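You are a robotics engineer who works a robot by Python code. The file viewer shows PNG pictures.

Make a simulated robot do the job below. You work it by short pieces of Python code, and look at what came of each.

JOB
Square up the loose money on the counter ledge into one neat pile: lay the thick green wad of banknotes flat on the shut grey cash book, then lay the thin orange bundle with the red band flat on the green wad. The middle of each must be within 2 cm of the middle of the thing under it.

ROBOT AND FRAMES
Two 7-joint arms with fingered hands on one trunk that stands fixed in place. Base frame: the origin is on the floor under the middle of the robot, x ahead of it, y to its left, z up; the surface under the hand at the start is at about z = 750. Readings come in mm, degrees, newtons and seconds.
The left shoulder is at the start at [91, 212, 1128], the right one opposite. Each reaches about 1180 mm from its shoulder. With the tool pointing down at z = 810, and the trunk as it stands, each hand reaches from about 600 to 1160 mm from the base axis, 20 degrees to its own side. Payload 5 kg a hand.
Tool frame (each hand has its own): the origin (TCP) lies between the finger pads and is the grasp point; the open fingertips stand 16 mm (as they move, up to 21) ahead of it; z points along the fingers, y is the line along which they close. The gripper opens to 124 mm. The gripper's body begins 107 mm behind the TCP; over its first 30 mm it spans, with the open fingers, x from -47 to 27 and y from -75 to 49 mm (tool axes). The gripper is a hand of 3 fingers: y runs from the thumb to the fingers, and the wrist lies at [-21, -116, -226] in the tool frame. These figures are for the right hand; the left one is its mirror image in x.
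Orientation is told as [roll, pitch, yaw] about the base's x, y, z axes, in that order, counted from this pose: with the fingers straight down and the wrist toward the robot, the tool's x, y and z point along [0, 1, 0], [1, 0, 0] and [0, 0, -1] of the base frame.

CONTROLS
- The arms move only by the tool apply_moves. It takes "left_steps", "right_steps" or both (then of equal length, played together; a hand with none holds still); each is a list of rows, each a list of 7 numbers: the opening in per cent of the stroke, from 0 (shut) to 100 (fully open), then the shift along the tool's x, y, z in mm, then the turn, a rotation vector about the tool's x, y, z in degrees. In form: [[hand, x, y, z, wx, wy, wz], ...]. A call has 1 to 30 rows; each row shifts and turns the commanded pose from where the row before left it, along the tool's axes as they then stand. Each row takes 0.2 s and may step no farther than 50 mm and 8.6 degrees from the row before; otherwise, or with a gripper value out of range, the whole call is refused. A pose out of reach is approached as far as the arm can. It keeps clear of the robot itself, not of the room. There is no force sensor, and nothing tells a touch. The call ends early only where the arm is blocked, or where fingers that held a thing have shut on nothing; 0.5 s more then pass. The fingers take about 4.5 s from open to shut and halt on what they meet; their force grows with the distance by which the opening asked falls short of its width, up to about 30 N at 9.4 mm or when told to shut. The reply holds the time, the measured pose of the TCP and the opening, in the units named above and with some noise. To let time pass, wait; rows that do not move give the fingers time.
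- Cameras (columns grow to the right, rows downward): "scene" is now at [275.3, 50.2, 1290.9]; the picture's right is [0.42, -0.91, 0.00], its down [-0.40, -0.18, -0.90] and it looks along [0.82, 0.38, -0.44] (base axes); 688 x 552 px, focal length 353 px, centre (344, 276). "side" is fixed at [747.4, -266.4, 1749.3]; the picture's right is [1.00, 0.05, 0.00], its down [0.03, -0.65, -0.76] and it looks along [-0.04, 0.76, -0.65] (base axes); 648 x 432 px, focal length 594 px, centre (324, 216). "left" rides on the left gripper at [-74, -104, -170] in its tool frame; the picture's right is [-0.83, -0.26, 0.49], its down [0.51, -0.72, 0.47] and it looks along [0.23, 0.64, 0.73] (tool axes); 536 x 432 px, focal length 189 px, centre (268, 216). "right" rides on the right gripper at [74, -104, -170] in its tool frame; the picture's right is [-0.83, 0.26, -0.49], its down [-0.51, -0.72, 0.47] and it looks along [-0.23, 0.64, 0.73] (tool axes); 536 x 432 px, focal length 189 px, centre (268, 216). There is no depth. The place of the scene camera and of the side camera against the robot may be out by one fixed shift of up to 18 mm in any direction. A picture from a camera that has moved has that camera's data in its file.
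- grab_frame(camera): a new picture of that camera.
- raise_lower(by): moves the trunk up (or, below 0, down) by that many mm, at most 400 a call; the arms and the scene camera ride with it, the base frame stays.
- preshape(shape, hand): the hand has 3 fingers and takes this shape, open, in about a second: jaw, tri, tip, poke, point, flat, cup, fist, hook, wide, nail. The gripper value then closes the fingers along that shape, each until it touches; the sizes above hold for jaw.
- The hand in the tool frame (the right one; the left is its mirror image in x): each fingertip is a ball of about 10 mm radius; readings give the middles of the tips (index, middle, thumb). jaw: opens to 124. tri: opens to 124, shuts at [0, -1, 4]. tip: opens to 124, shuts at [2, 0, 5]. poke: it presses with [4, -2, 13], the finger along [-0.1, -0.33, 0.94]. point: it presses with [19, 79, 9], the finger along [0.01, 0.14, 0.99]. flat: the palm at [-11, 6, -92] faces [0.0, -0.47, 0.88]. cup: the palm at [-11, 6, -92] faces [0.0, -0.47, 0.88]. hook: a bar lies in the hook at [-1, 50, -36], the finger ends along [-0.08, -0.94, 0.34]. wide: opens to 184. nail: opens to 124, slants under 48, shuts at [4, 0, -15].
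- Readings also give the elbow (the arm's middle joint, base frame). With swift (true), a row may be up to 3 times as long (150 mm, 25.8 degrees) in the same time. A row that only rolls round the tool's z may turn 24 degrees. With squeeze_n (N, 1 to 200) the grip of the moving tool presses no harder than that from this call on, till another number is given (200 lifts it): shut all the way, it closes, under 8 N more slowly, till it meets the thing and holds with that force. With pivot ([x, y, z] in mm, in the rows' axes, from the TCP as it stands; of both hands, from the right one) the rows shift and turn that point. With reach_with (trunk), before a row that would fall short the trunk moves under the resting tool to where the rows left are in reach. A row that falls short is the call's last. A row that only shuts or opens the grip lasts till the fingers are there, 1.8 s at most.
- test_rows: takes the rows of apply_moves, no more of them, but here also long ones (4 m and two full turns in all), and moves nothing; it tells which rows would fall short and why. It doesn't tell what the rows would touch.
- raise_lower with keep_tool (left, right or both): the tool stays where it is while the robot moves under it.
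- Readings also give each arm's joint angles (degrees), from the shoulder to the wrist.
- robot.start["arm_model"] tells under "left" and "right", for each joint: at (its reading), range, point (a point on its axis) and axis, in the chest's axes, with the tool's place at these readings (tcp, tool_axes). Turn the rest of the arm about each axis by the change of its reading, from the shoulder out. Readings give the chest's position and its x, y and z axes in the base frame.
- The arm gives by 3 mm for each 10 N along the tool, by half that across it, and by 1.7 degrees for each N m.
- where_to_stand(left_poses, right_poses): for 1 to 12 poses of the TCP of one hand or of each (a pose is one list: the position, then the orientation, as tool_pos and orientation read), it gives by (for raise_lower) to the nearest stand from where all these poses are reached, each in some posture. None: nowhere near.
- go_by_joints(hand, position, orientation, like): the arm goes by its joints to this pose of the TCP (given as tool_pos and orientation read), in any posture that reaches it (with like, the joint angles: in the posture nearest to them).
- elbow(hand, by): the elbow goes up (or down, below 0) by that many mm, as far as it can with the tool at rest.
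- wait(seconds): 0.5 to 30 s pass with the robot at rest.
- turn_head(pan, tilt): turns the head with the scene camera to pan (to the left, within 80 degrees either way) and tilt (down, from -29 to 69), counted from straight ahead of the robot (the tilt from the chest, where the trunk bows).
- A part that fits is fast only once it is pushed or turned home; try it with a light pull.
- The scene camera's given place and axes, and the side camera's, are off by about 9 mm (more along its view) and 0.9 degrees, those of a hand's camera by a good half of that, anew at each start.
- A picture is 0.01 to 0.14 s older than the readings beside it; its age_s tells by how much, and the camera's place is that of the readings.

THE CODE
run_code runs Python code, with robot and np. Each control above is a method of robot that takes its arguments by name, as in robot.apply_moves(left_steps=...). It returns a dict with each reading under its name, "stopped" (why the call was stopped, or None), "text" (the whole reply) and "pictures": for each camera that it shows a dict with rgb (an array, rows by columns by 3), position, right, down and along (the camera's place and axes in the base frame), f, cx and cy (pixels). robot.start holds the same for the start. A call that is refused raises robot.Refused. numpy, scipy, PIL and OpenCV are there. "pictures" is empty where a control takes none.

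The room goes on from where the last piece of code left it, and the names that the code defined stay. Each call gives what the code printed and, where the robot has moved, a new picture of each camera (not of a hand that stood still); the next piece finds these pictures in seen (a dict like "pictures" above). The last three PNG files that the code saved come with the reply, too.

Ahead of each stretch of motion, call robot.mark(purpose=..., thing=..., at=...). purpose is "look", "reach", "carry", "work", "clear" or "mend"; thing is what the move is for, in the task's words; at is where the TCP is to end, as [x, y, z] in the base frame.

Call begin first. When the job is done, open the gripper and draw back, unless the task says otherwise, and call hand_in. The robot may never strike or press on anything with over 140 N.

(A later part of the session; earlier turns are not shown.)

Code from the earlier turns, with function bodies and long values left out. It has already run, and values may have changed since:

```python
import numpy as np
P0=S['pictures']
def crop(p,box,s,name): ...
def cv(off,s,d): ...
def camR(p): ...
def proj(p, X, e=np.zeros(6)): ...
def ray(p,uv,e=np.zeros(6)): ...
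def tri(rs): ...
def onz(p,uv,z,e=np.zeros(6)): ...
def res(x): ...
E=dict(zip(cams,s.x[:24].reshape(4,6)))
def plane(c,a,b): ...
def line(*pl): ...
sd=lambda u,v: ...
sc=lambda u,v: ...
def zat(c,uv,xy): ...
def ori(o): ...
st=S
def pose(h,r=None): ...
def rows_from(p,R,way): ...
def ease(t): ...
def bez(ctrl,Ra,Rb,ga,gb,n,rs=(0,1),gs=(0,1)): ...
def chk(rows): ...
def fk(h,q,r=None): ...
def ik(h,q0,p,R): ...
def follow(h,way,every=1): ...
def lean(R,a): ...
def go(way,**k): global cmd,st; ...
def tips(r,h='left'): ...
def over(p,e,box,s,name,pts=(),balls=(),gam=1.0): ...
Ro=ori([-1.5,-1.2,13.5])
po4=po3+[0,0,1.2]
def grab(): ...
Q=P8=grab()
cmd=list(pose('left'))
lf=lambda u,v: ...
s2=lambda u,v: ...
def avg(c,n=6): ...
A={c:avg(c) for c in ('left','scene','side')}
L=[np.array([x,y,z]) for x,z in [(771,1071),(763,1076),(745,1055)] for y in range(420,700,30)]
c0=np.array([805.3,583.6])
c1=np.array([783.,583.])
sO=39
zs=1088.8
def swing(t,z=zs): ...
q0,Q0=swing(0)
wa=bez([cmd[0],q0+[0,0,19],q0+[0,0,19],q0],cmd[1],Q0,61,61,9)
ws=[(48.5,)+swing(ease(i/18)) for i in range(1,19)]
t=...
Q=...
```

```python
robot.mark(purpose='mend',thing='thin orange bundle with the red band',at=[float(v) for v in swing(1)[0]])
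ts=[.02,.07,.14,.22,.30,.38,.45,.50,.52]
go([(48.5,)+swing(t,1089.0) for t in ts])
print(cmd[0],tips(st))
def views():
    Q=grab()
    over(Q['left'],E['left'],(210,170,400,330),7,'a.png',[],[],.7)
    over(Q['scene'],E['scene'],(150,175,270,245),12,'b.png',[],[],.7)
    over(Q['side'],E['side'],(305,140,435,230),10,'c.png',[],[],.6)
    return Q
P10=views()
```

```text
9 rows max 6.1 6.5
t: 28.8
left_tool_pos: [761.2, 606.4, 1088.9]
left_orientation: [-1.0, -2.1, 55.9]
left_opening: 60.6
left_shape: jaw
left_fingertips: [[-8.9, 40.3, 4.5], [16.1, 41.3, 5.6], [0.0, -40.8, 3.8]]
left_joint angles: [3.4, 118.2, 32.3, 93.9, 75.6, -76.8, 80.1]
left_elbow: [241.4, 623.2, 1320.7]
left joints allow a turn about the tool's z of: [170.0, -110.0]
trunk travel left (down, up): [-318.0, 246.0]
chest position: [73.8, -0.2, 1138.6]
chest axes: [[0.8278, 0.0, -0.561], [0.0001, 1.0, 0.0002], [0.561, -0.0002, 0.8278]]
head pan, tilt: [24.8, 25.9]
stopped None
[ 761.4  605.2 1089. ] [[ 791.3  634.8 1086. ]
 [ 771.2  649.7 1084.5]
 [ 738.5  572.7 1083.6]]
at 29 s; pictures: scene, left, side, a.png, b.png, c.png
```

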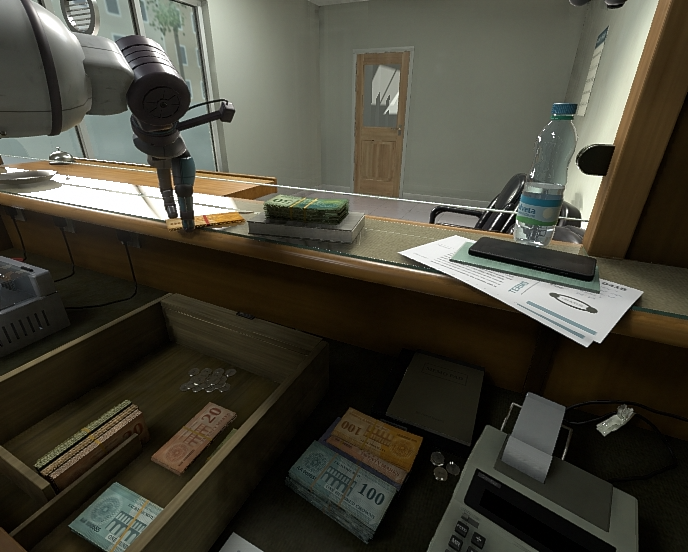

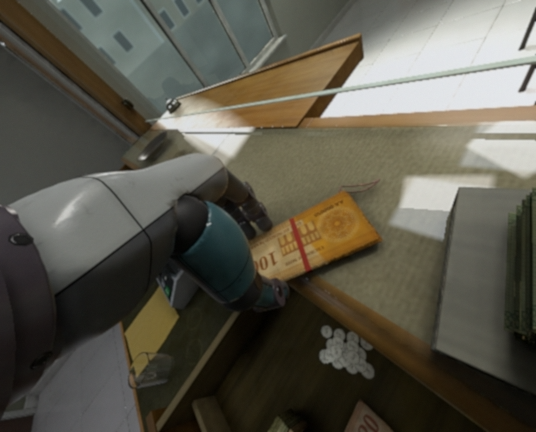

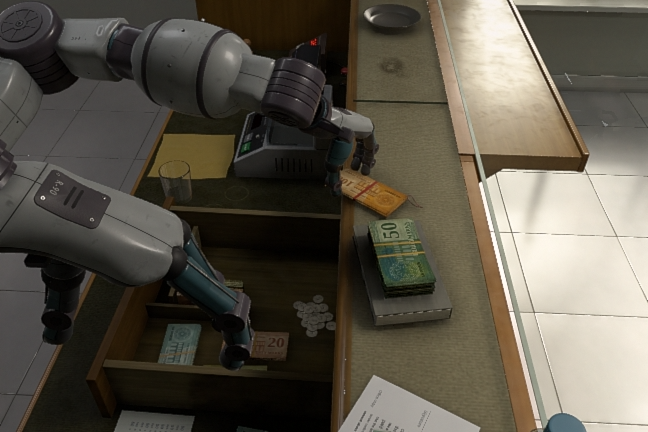

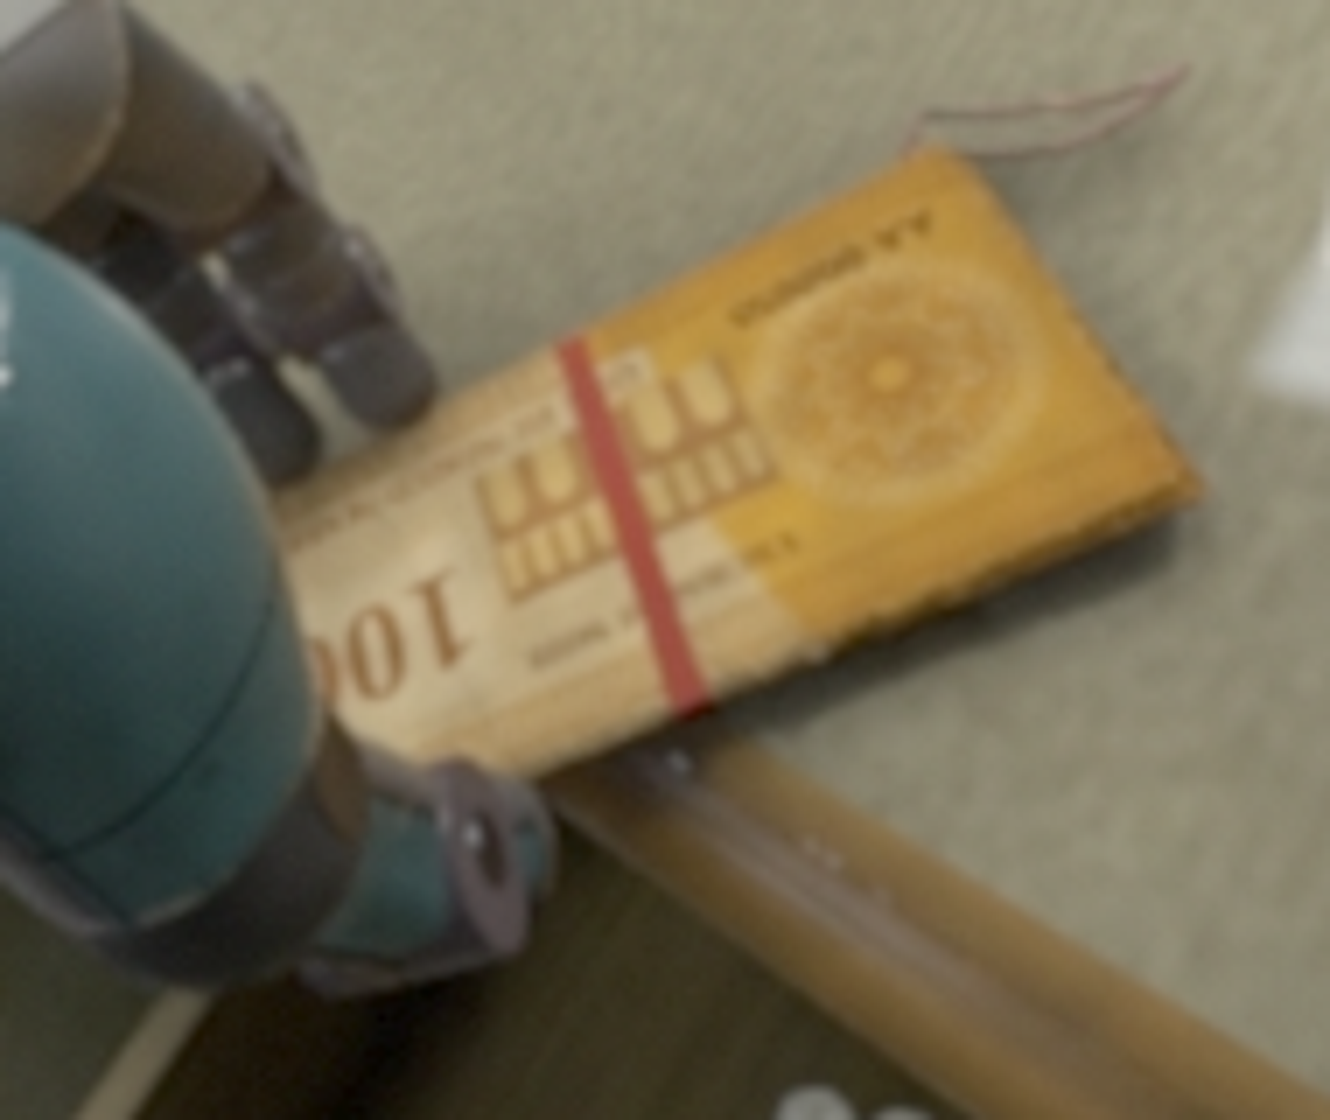

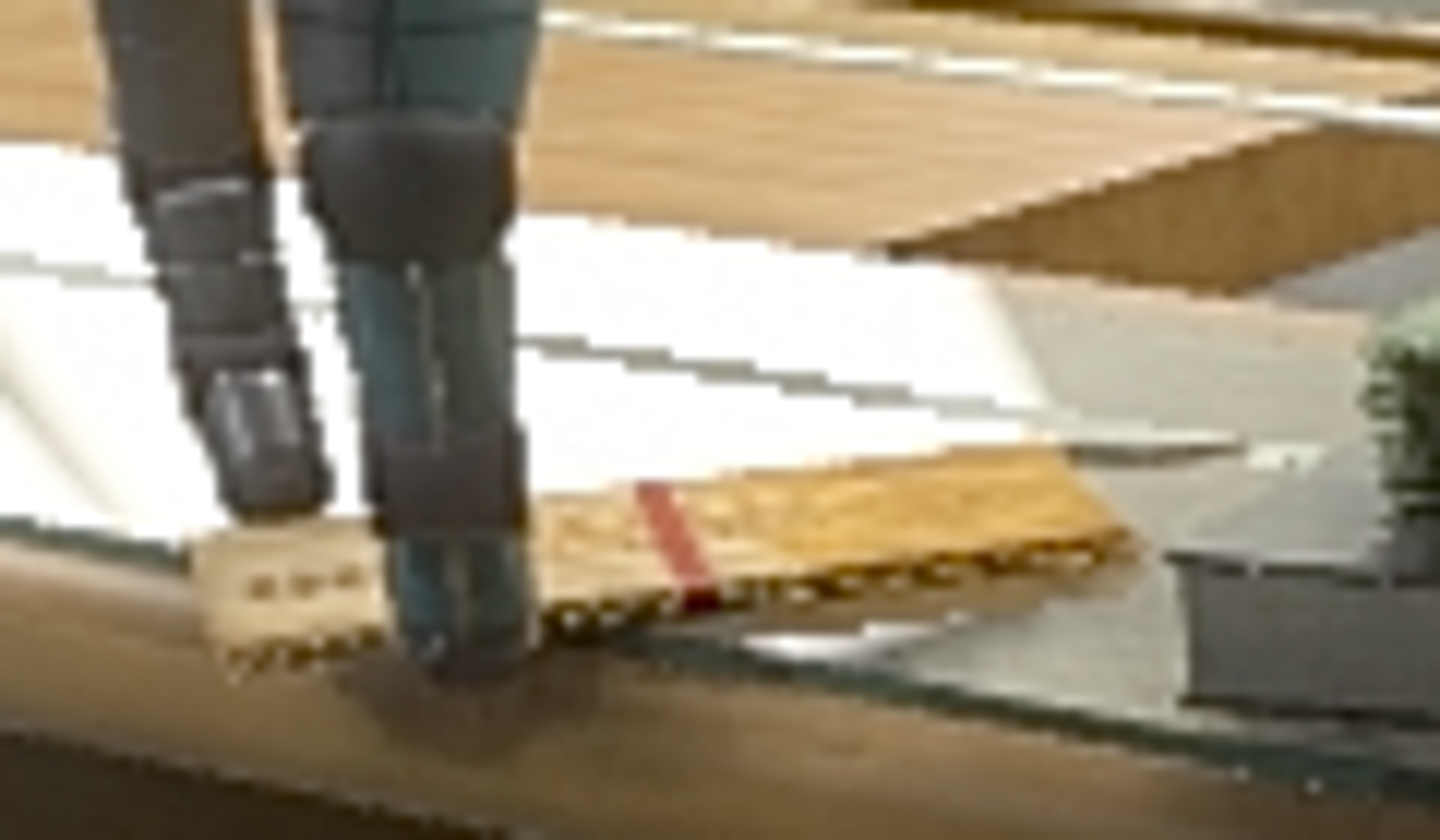

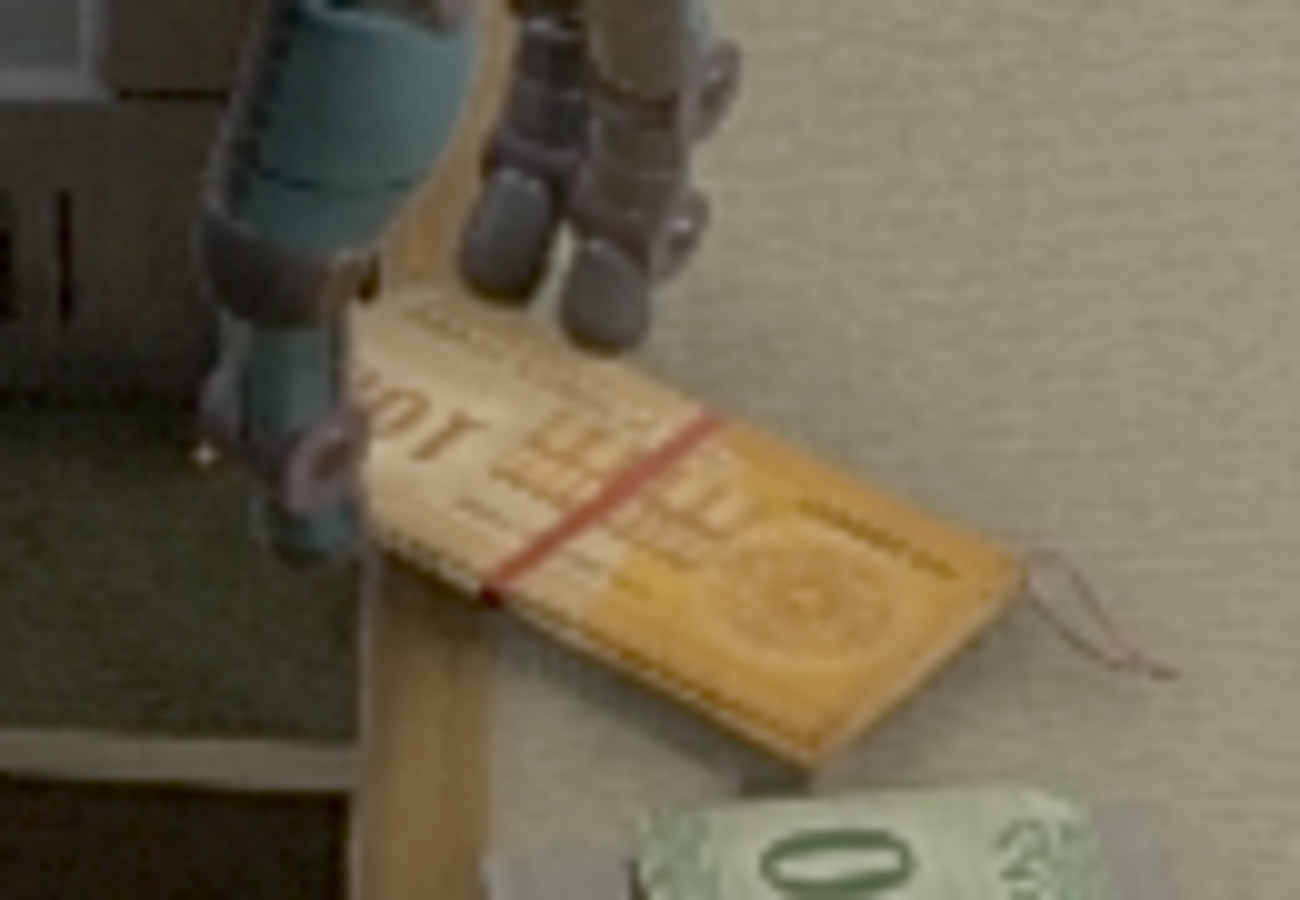

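```python
ts=[.54,.60,.68,.76,.84,.92,.98,1.0]
go([(48.5,)+swing(t,1089.5) for t in ts])
print(cmd[0],tips(st))
P11=views()
```

```text
8 rows max 5.5 6.5
t: 30.8
left_tool_pos: [743.6, 578.4, 1089.0]
left_orientation: [-1.2, -2.0, 94.9]
left_opening: 60.3
left_shape: jaw
left_fingertips: [[-9.6, 38.9, 5.1], [16.1, 41.3, 5.6], [-0.5, -39.6, 4.2]]
left_joint angles: [-2.8, 128.9, 32.9, 89.2, 85.0, -96.8, 115.5]
left_elbow: [303.9, 571.6, 1360.6]
left joints allow a turn about the tool's z of: [230.0, -80.0]
trunk travel left (down, up): [-318.0, 246.0]
chest position: [73.6, 0.0, 1138.9]
chest axes: [[0.828, 0.0, -0.5607], [0.0, 1.0, 0.0], [0.5607, 0.0, 0.828]]
head pan, tilt: [24.8, 25.9]
stopped None
[ 744.1  579.6 1089.5] [[ 749.9  618.1 1085.5]
 [ 724.1  618.4 1084.5]
 [ 747.6  539.2 1083.4]]
at 31 s; pictures: scene, left, side, a.png, b.png, c.png
```

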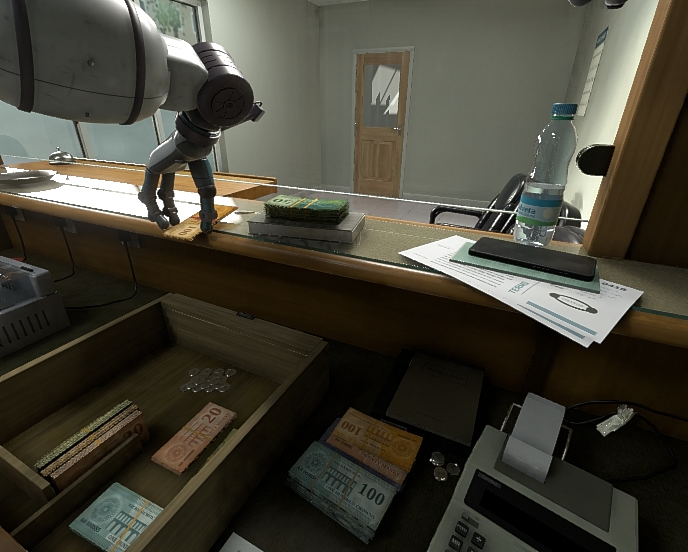

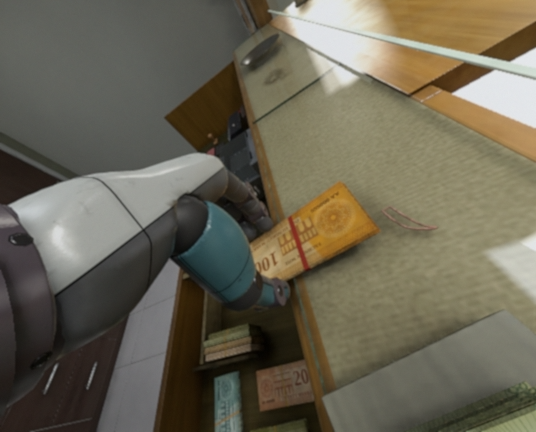

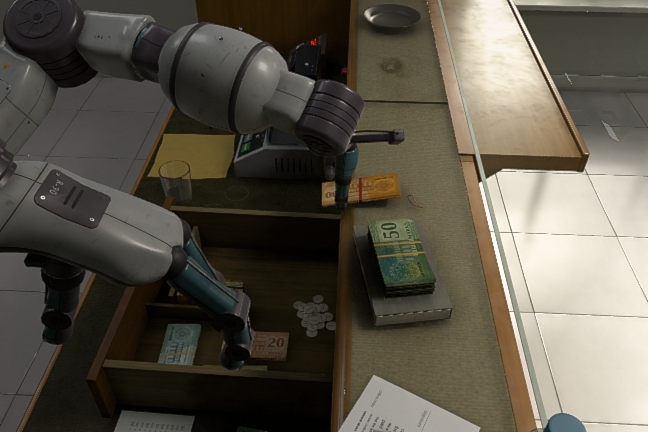

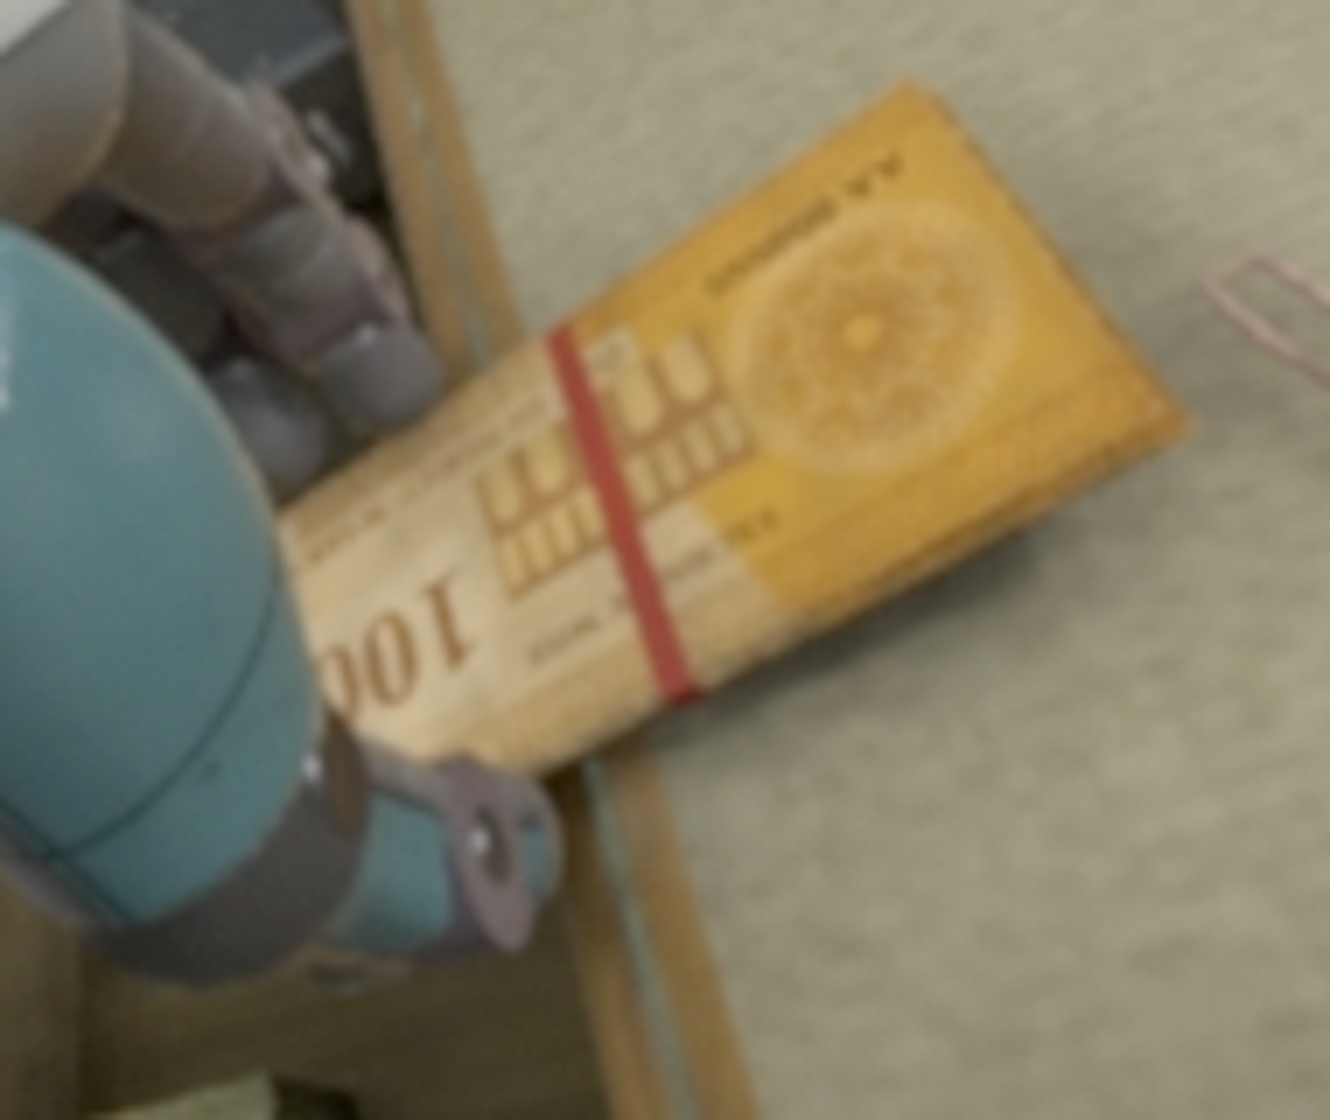

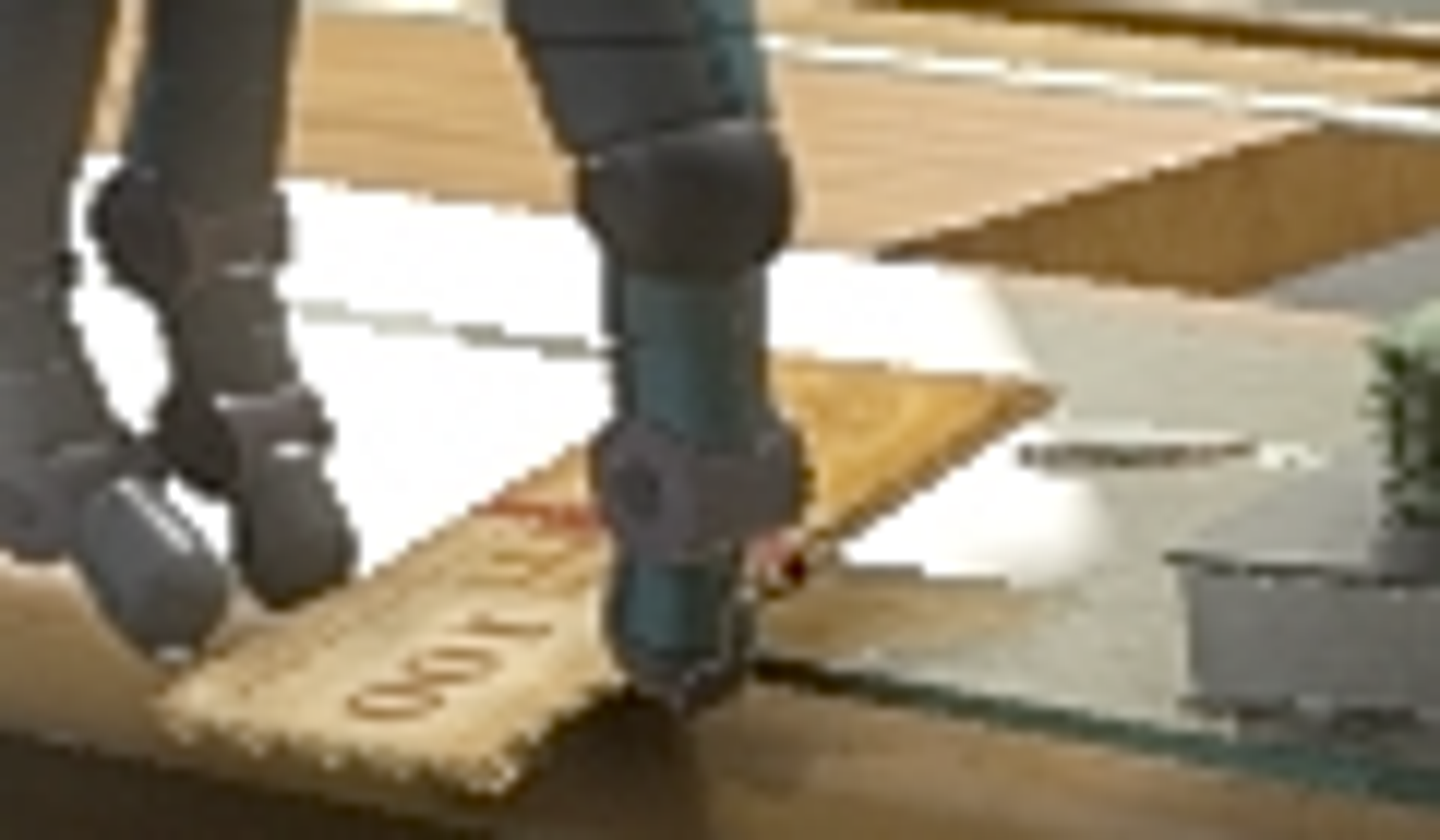

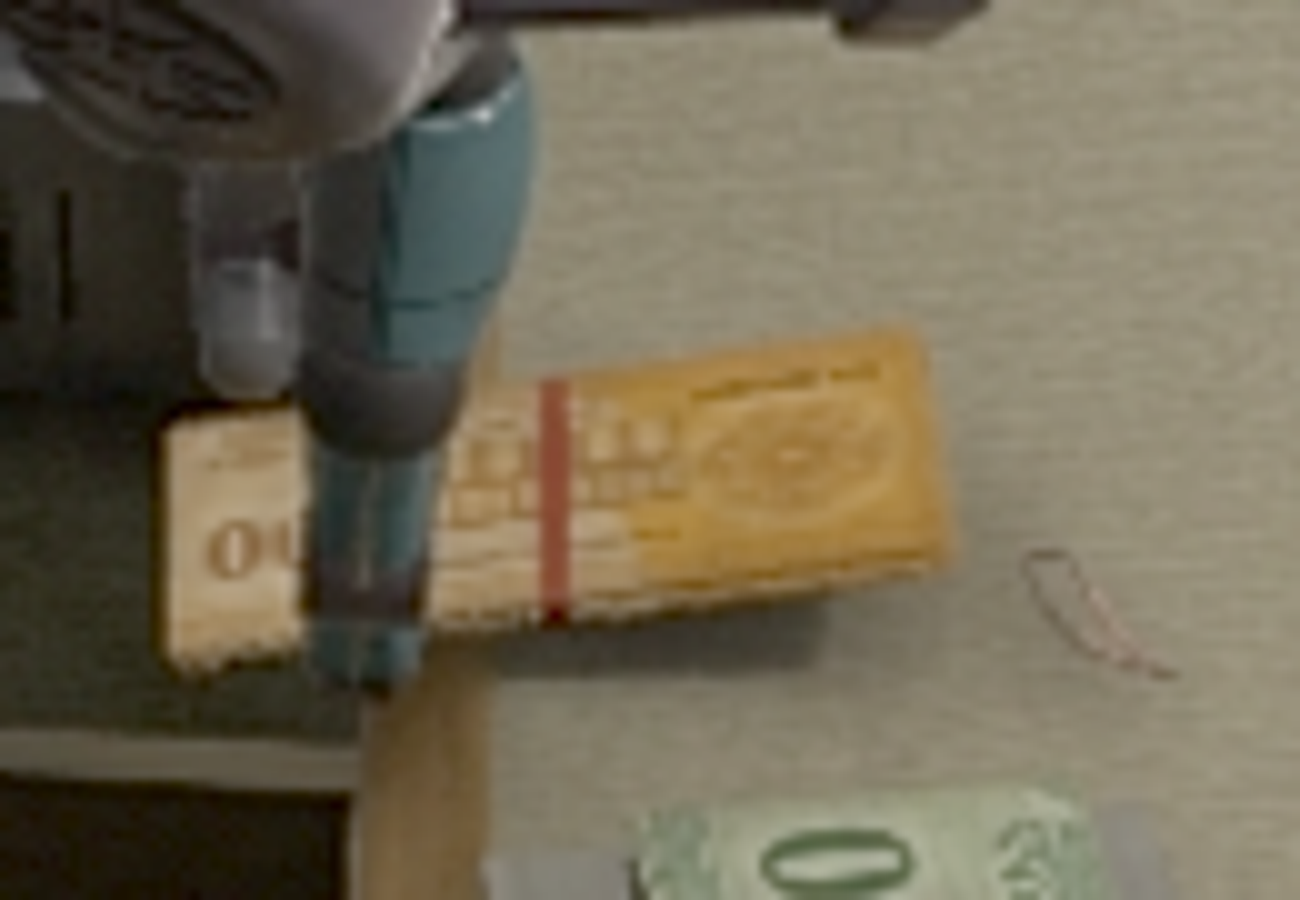

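```python
go([(61,cmd[0],cmd[1])])
print(tips(st))
P12=views()
```

```text
1 rows max 0.0 0.0
t: 32.2
left_tool_pos: [743.8, 578.3, 1088.9]
left_orientation: [-1.1, -2.0, 94.8]
left_opening: 76.0
left_shape: jaw
left_fingertips: [[-8.6, 47.9, 4.7], [16.1, 48.1, 5.8], [0.1, -48.9, 4.1]]
left_joint angles: [-2.8, 128.9, 32.9, 89.2, 85.0, -96.8, 115.4]
left_elbow: [303.9, 571.6, 1360.6]
left joints allow a turn about the tool's z of: [230.0, -80.0]
trunk travel left (down, up): [-318.0, 246.0]
chest position: [73.9, 0.0, 1138.9]
chest axes: [[0.8278, 0.0, -0.561], [0.0, 1.0, 0.0], [0.561, 0.0, 0.8278]]
head pan, tilt: [24.8, 25.9]
stopped None
[[ 748.4  626.9 1086. ]
 [ 723.8  625.1 1084.5]
 [ 747.9  529.7 1083.1]]
at 32 s; pictures: scene, left, side, a.png, b.png, c.png
```

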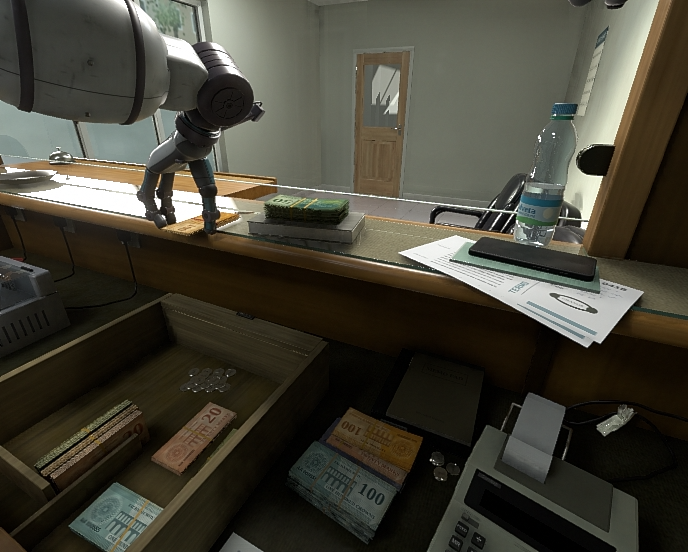

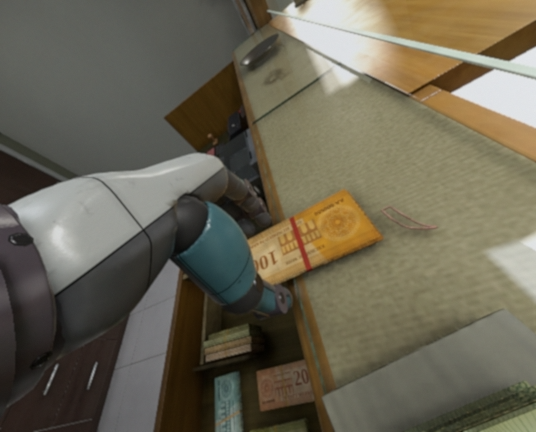

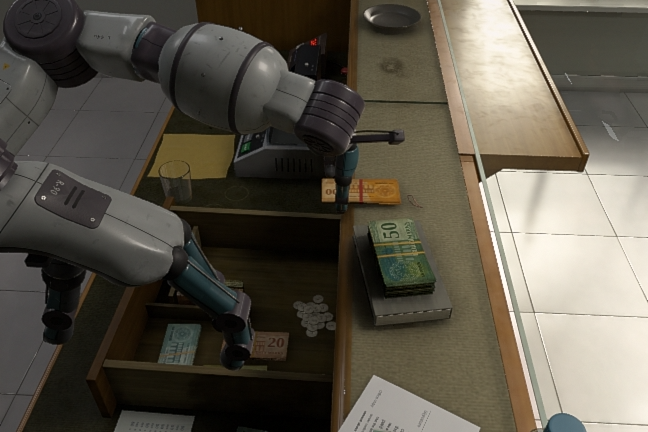

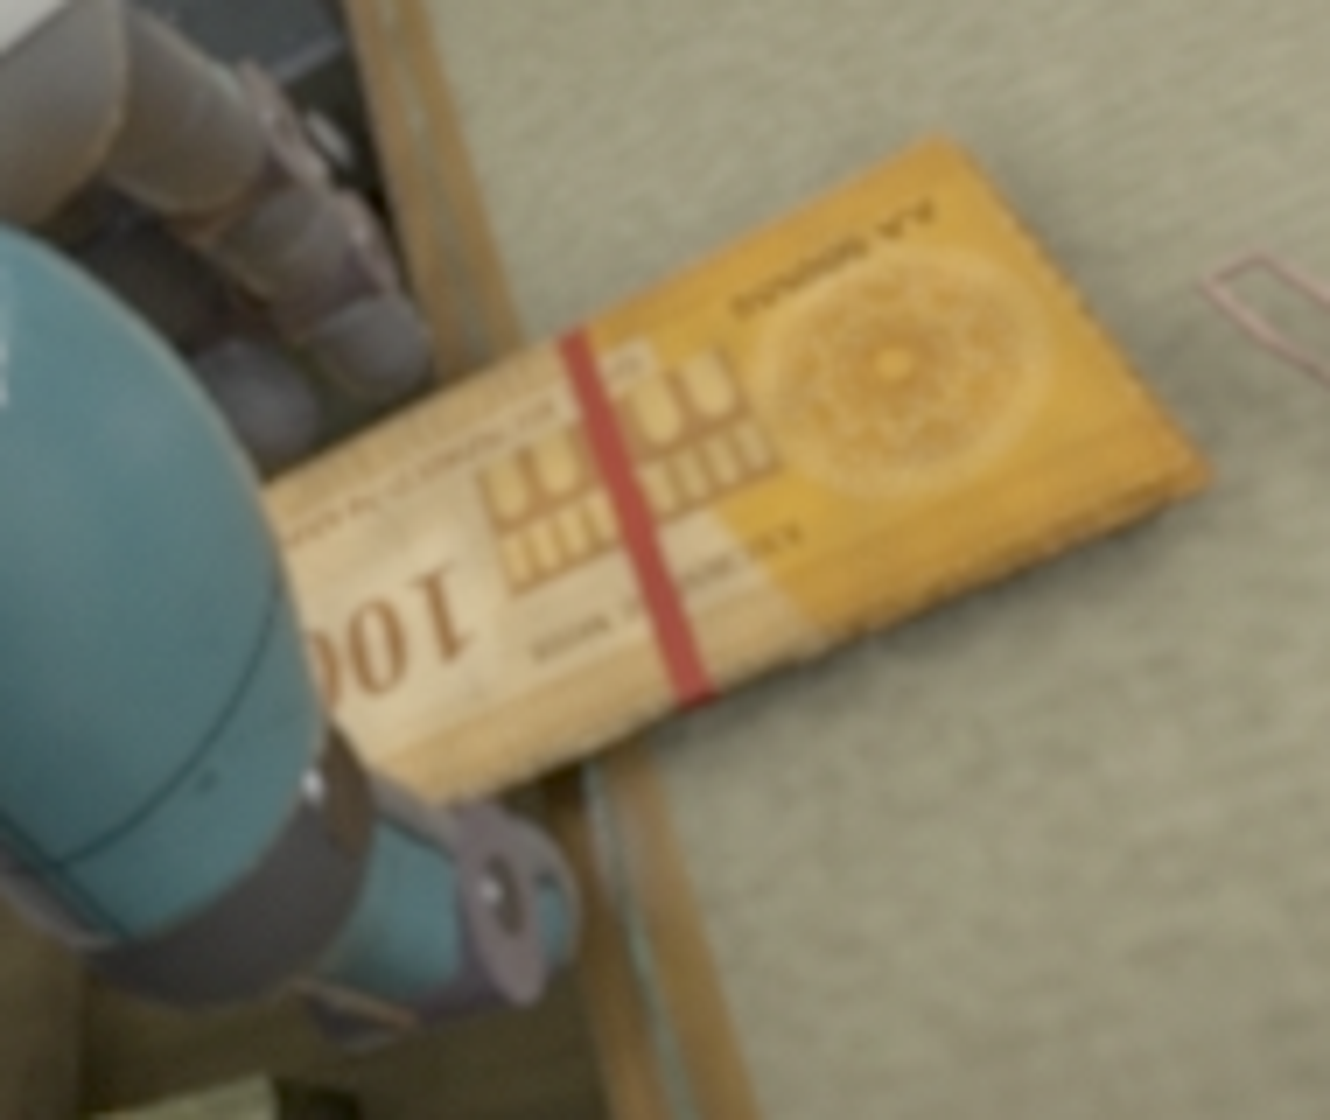

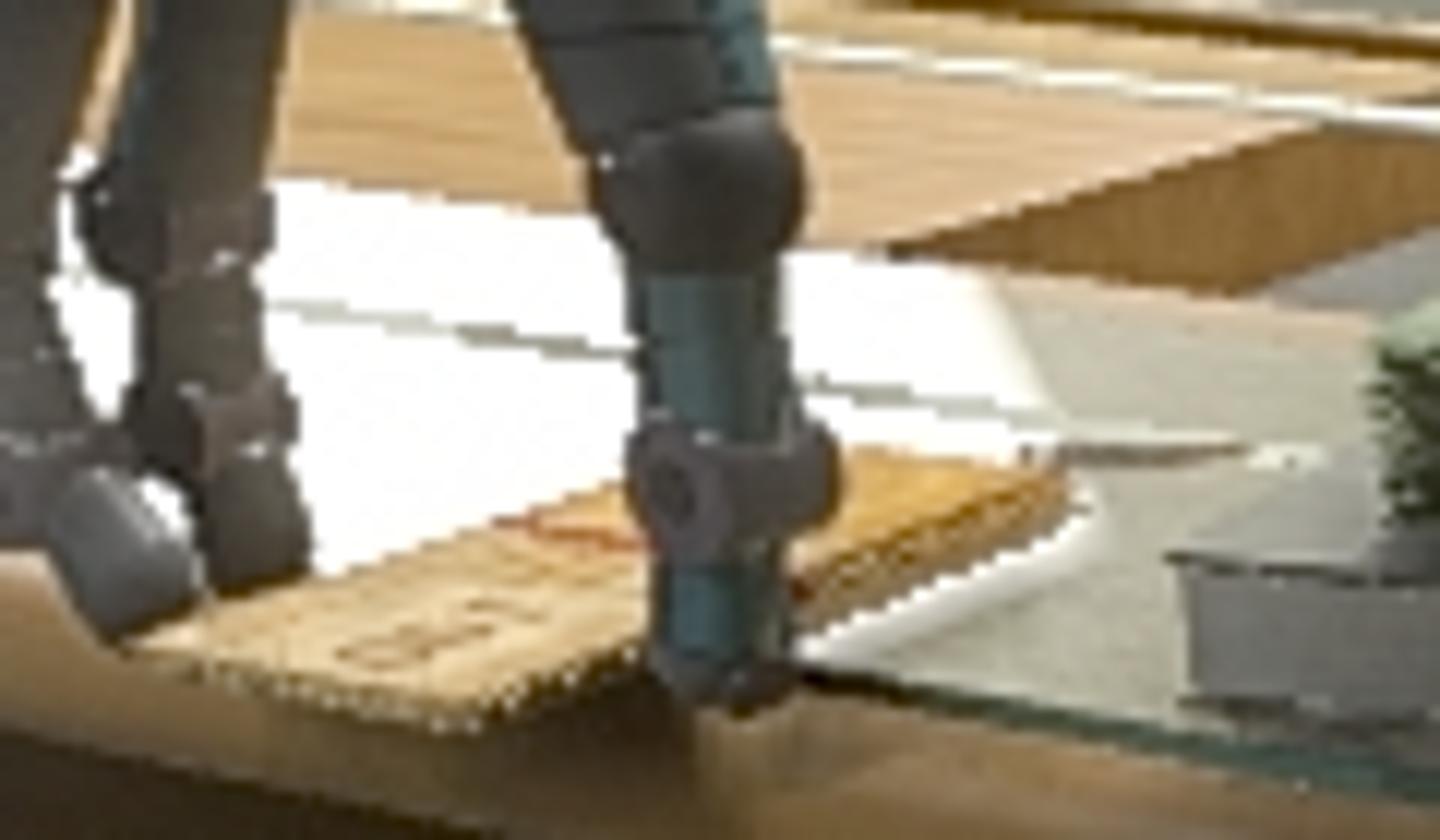

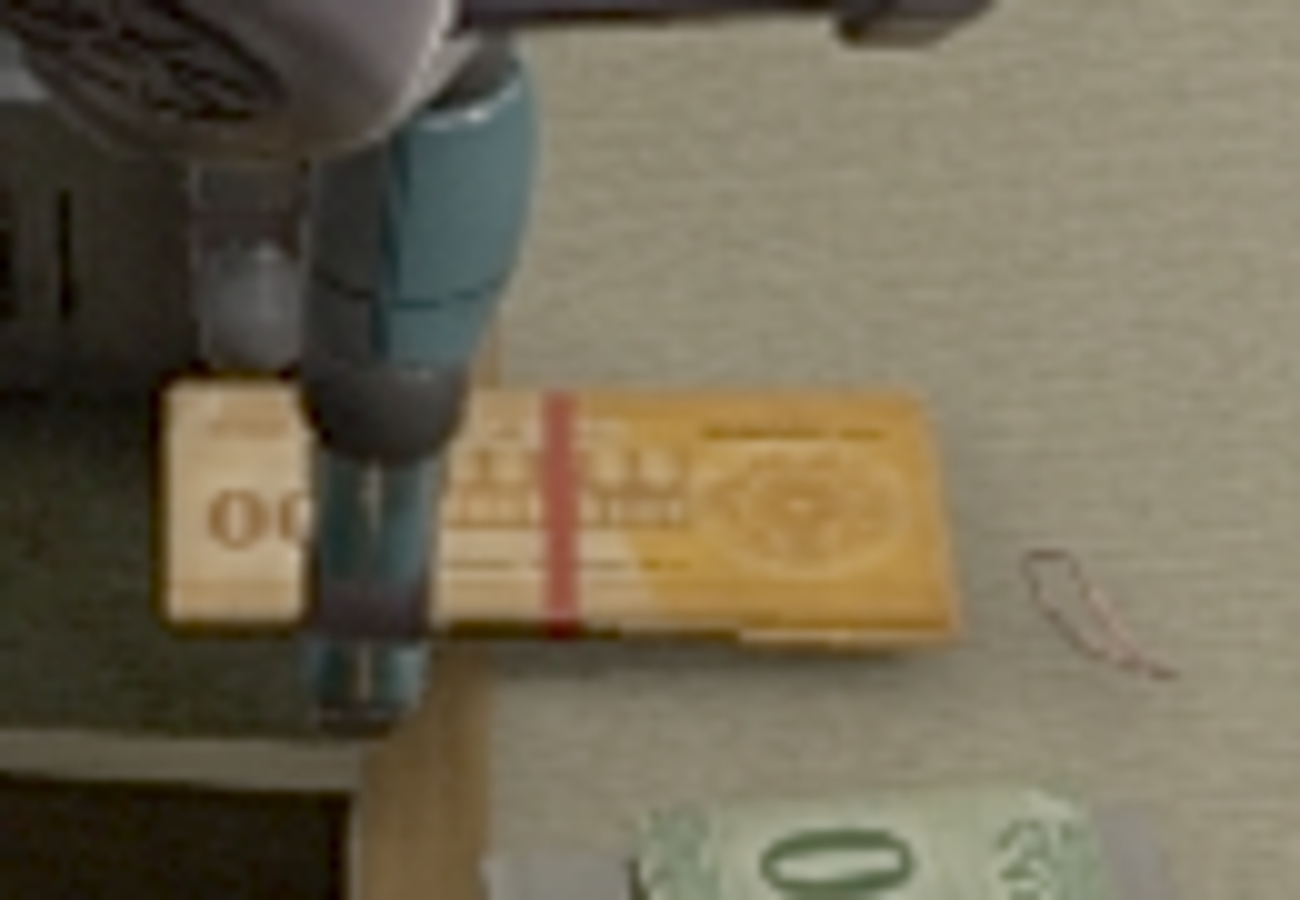

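```python
s3=lambda u,v:(305+u/10,140+v/10)
oc=np.array([onz(P12['side'],s3(*u),1081.5,E['side']) for u in [(163,380),(920,392),(958,634),(163,620)]])
print(oc,oc.mean(0),np.degrees(np.arctan2(*((oc[1]+oc[2]-oc[0]-oc[3])[1::-1]))))
Rq=ori([0,-0.8,92.5]); pq=np.array([741.,580.5,1082.0])
robot.mark(purpose='mend',thing='thin orange bundle with the red band',at=[float(v) for v in pq])
go(bez([cmd[0],pq],cmd[1],Rq,61,61,3))
print(tips(st))
P13=views()
```

```text
[[ 708.9  613.9 1081.5]
 [ 849.2  618.2 1081.5]
 [ 852.8  547.1 1081.5]
 [ 712.7  543.1 1081.5]] [ 780.9  580.6 1081.5] 1.6846701388100414
3 rows max 3.9 1.5
t: 33.3
left_tool_pos: [741.9, 580.1, 1084.0]
left_orientation: [-0.2, -0.4, 92.6]
left_opening: 76.9
left_shape: jaw
left_fingertips: [[-8.6, 47.9, 4.7], [16.1, 48.1, 5.8], [-2.6, -49.3, 4.4]]
left_joint angles: [-2.6, 127.9, 33.1, 89.3, 85.5, -95.9, 112.7]
left_elbow: [300.3, 574.3, 1354.8]
left joints allow a turn about the tool's z of: [210.0, -80.0]
trunk travel left (down, up): [-318.0, 246.0]
chest position: [73.6, -0.4, 1139.0]
chest axes: [[0.828, 0.0003, -0.5607], [0.0, 1.0, 0.0004], [0.5607, -0.0003, 0.828]]
head pan, tilt: [24.8, 25.9]
stopped None
[[ 748.3  628.4 1079.7]
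 [ 723.7  627.5 1078.5]
 [ 746.7  531.  1079.3]]
at 33 s; pictures: scene, left, side, a.png, b.png, c.png
```

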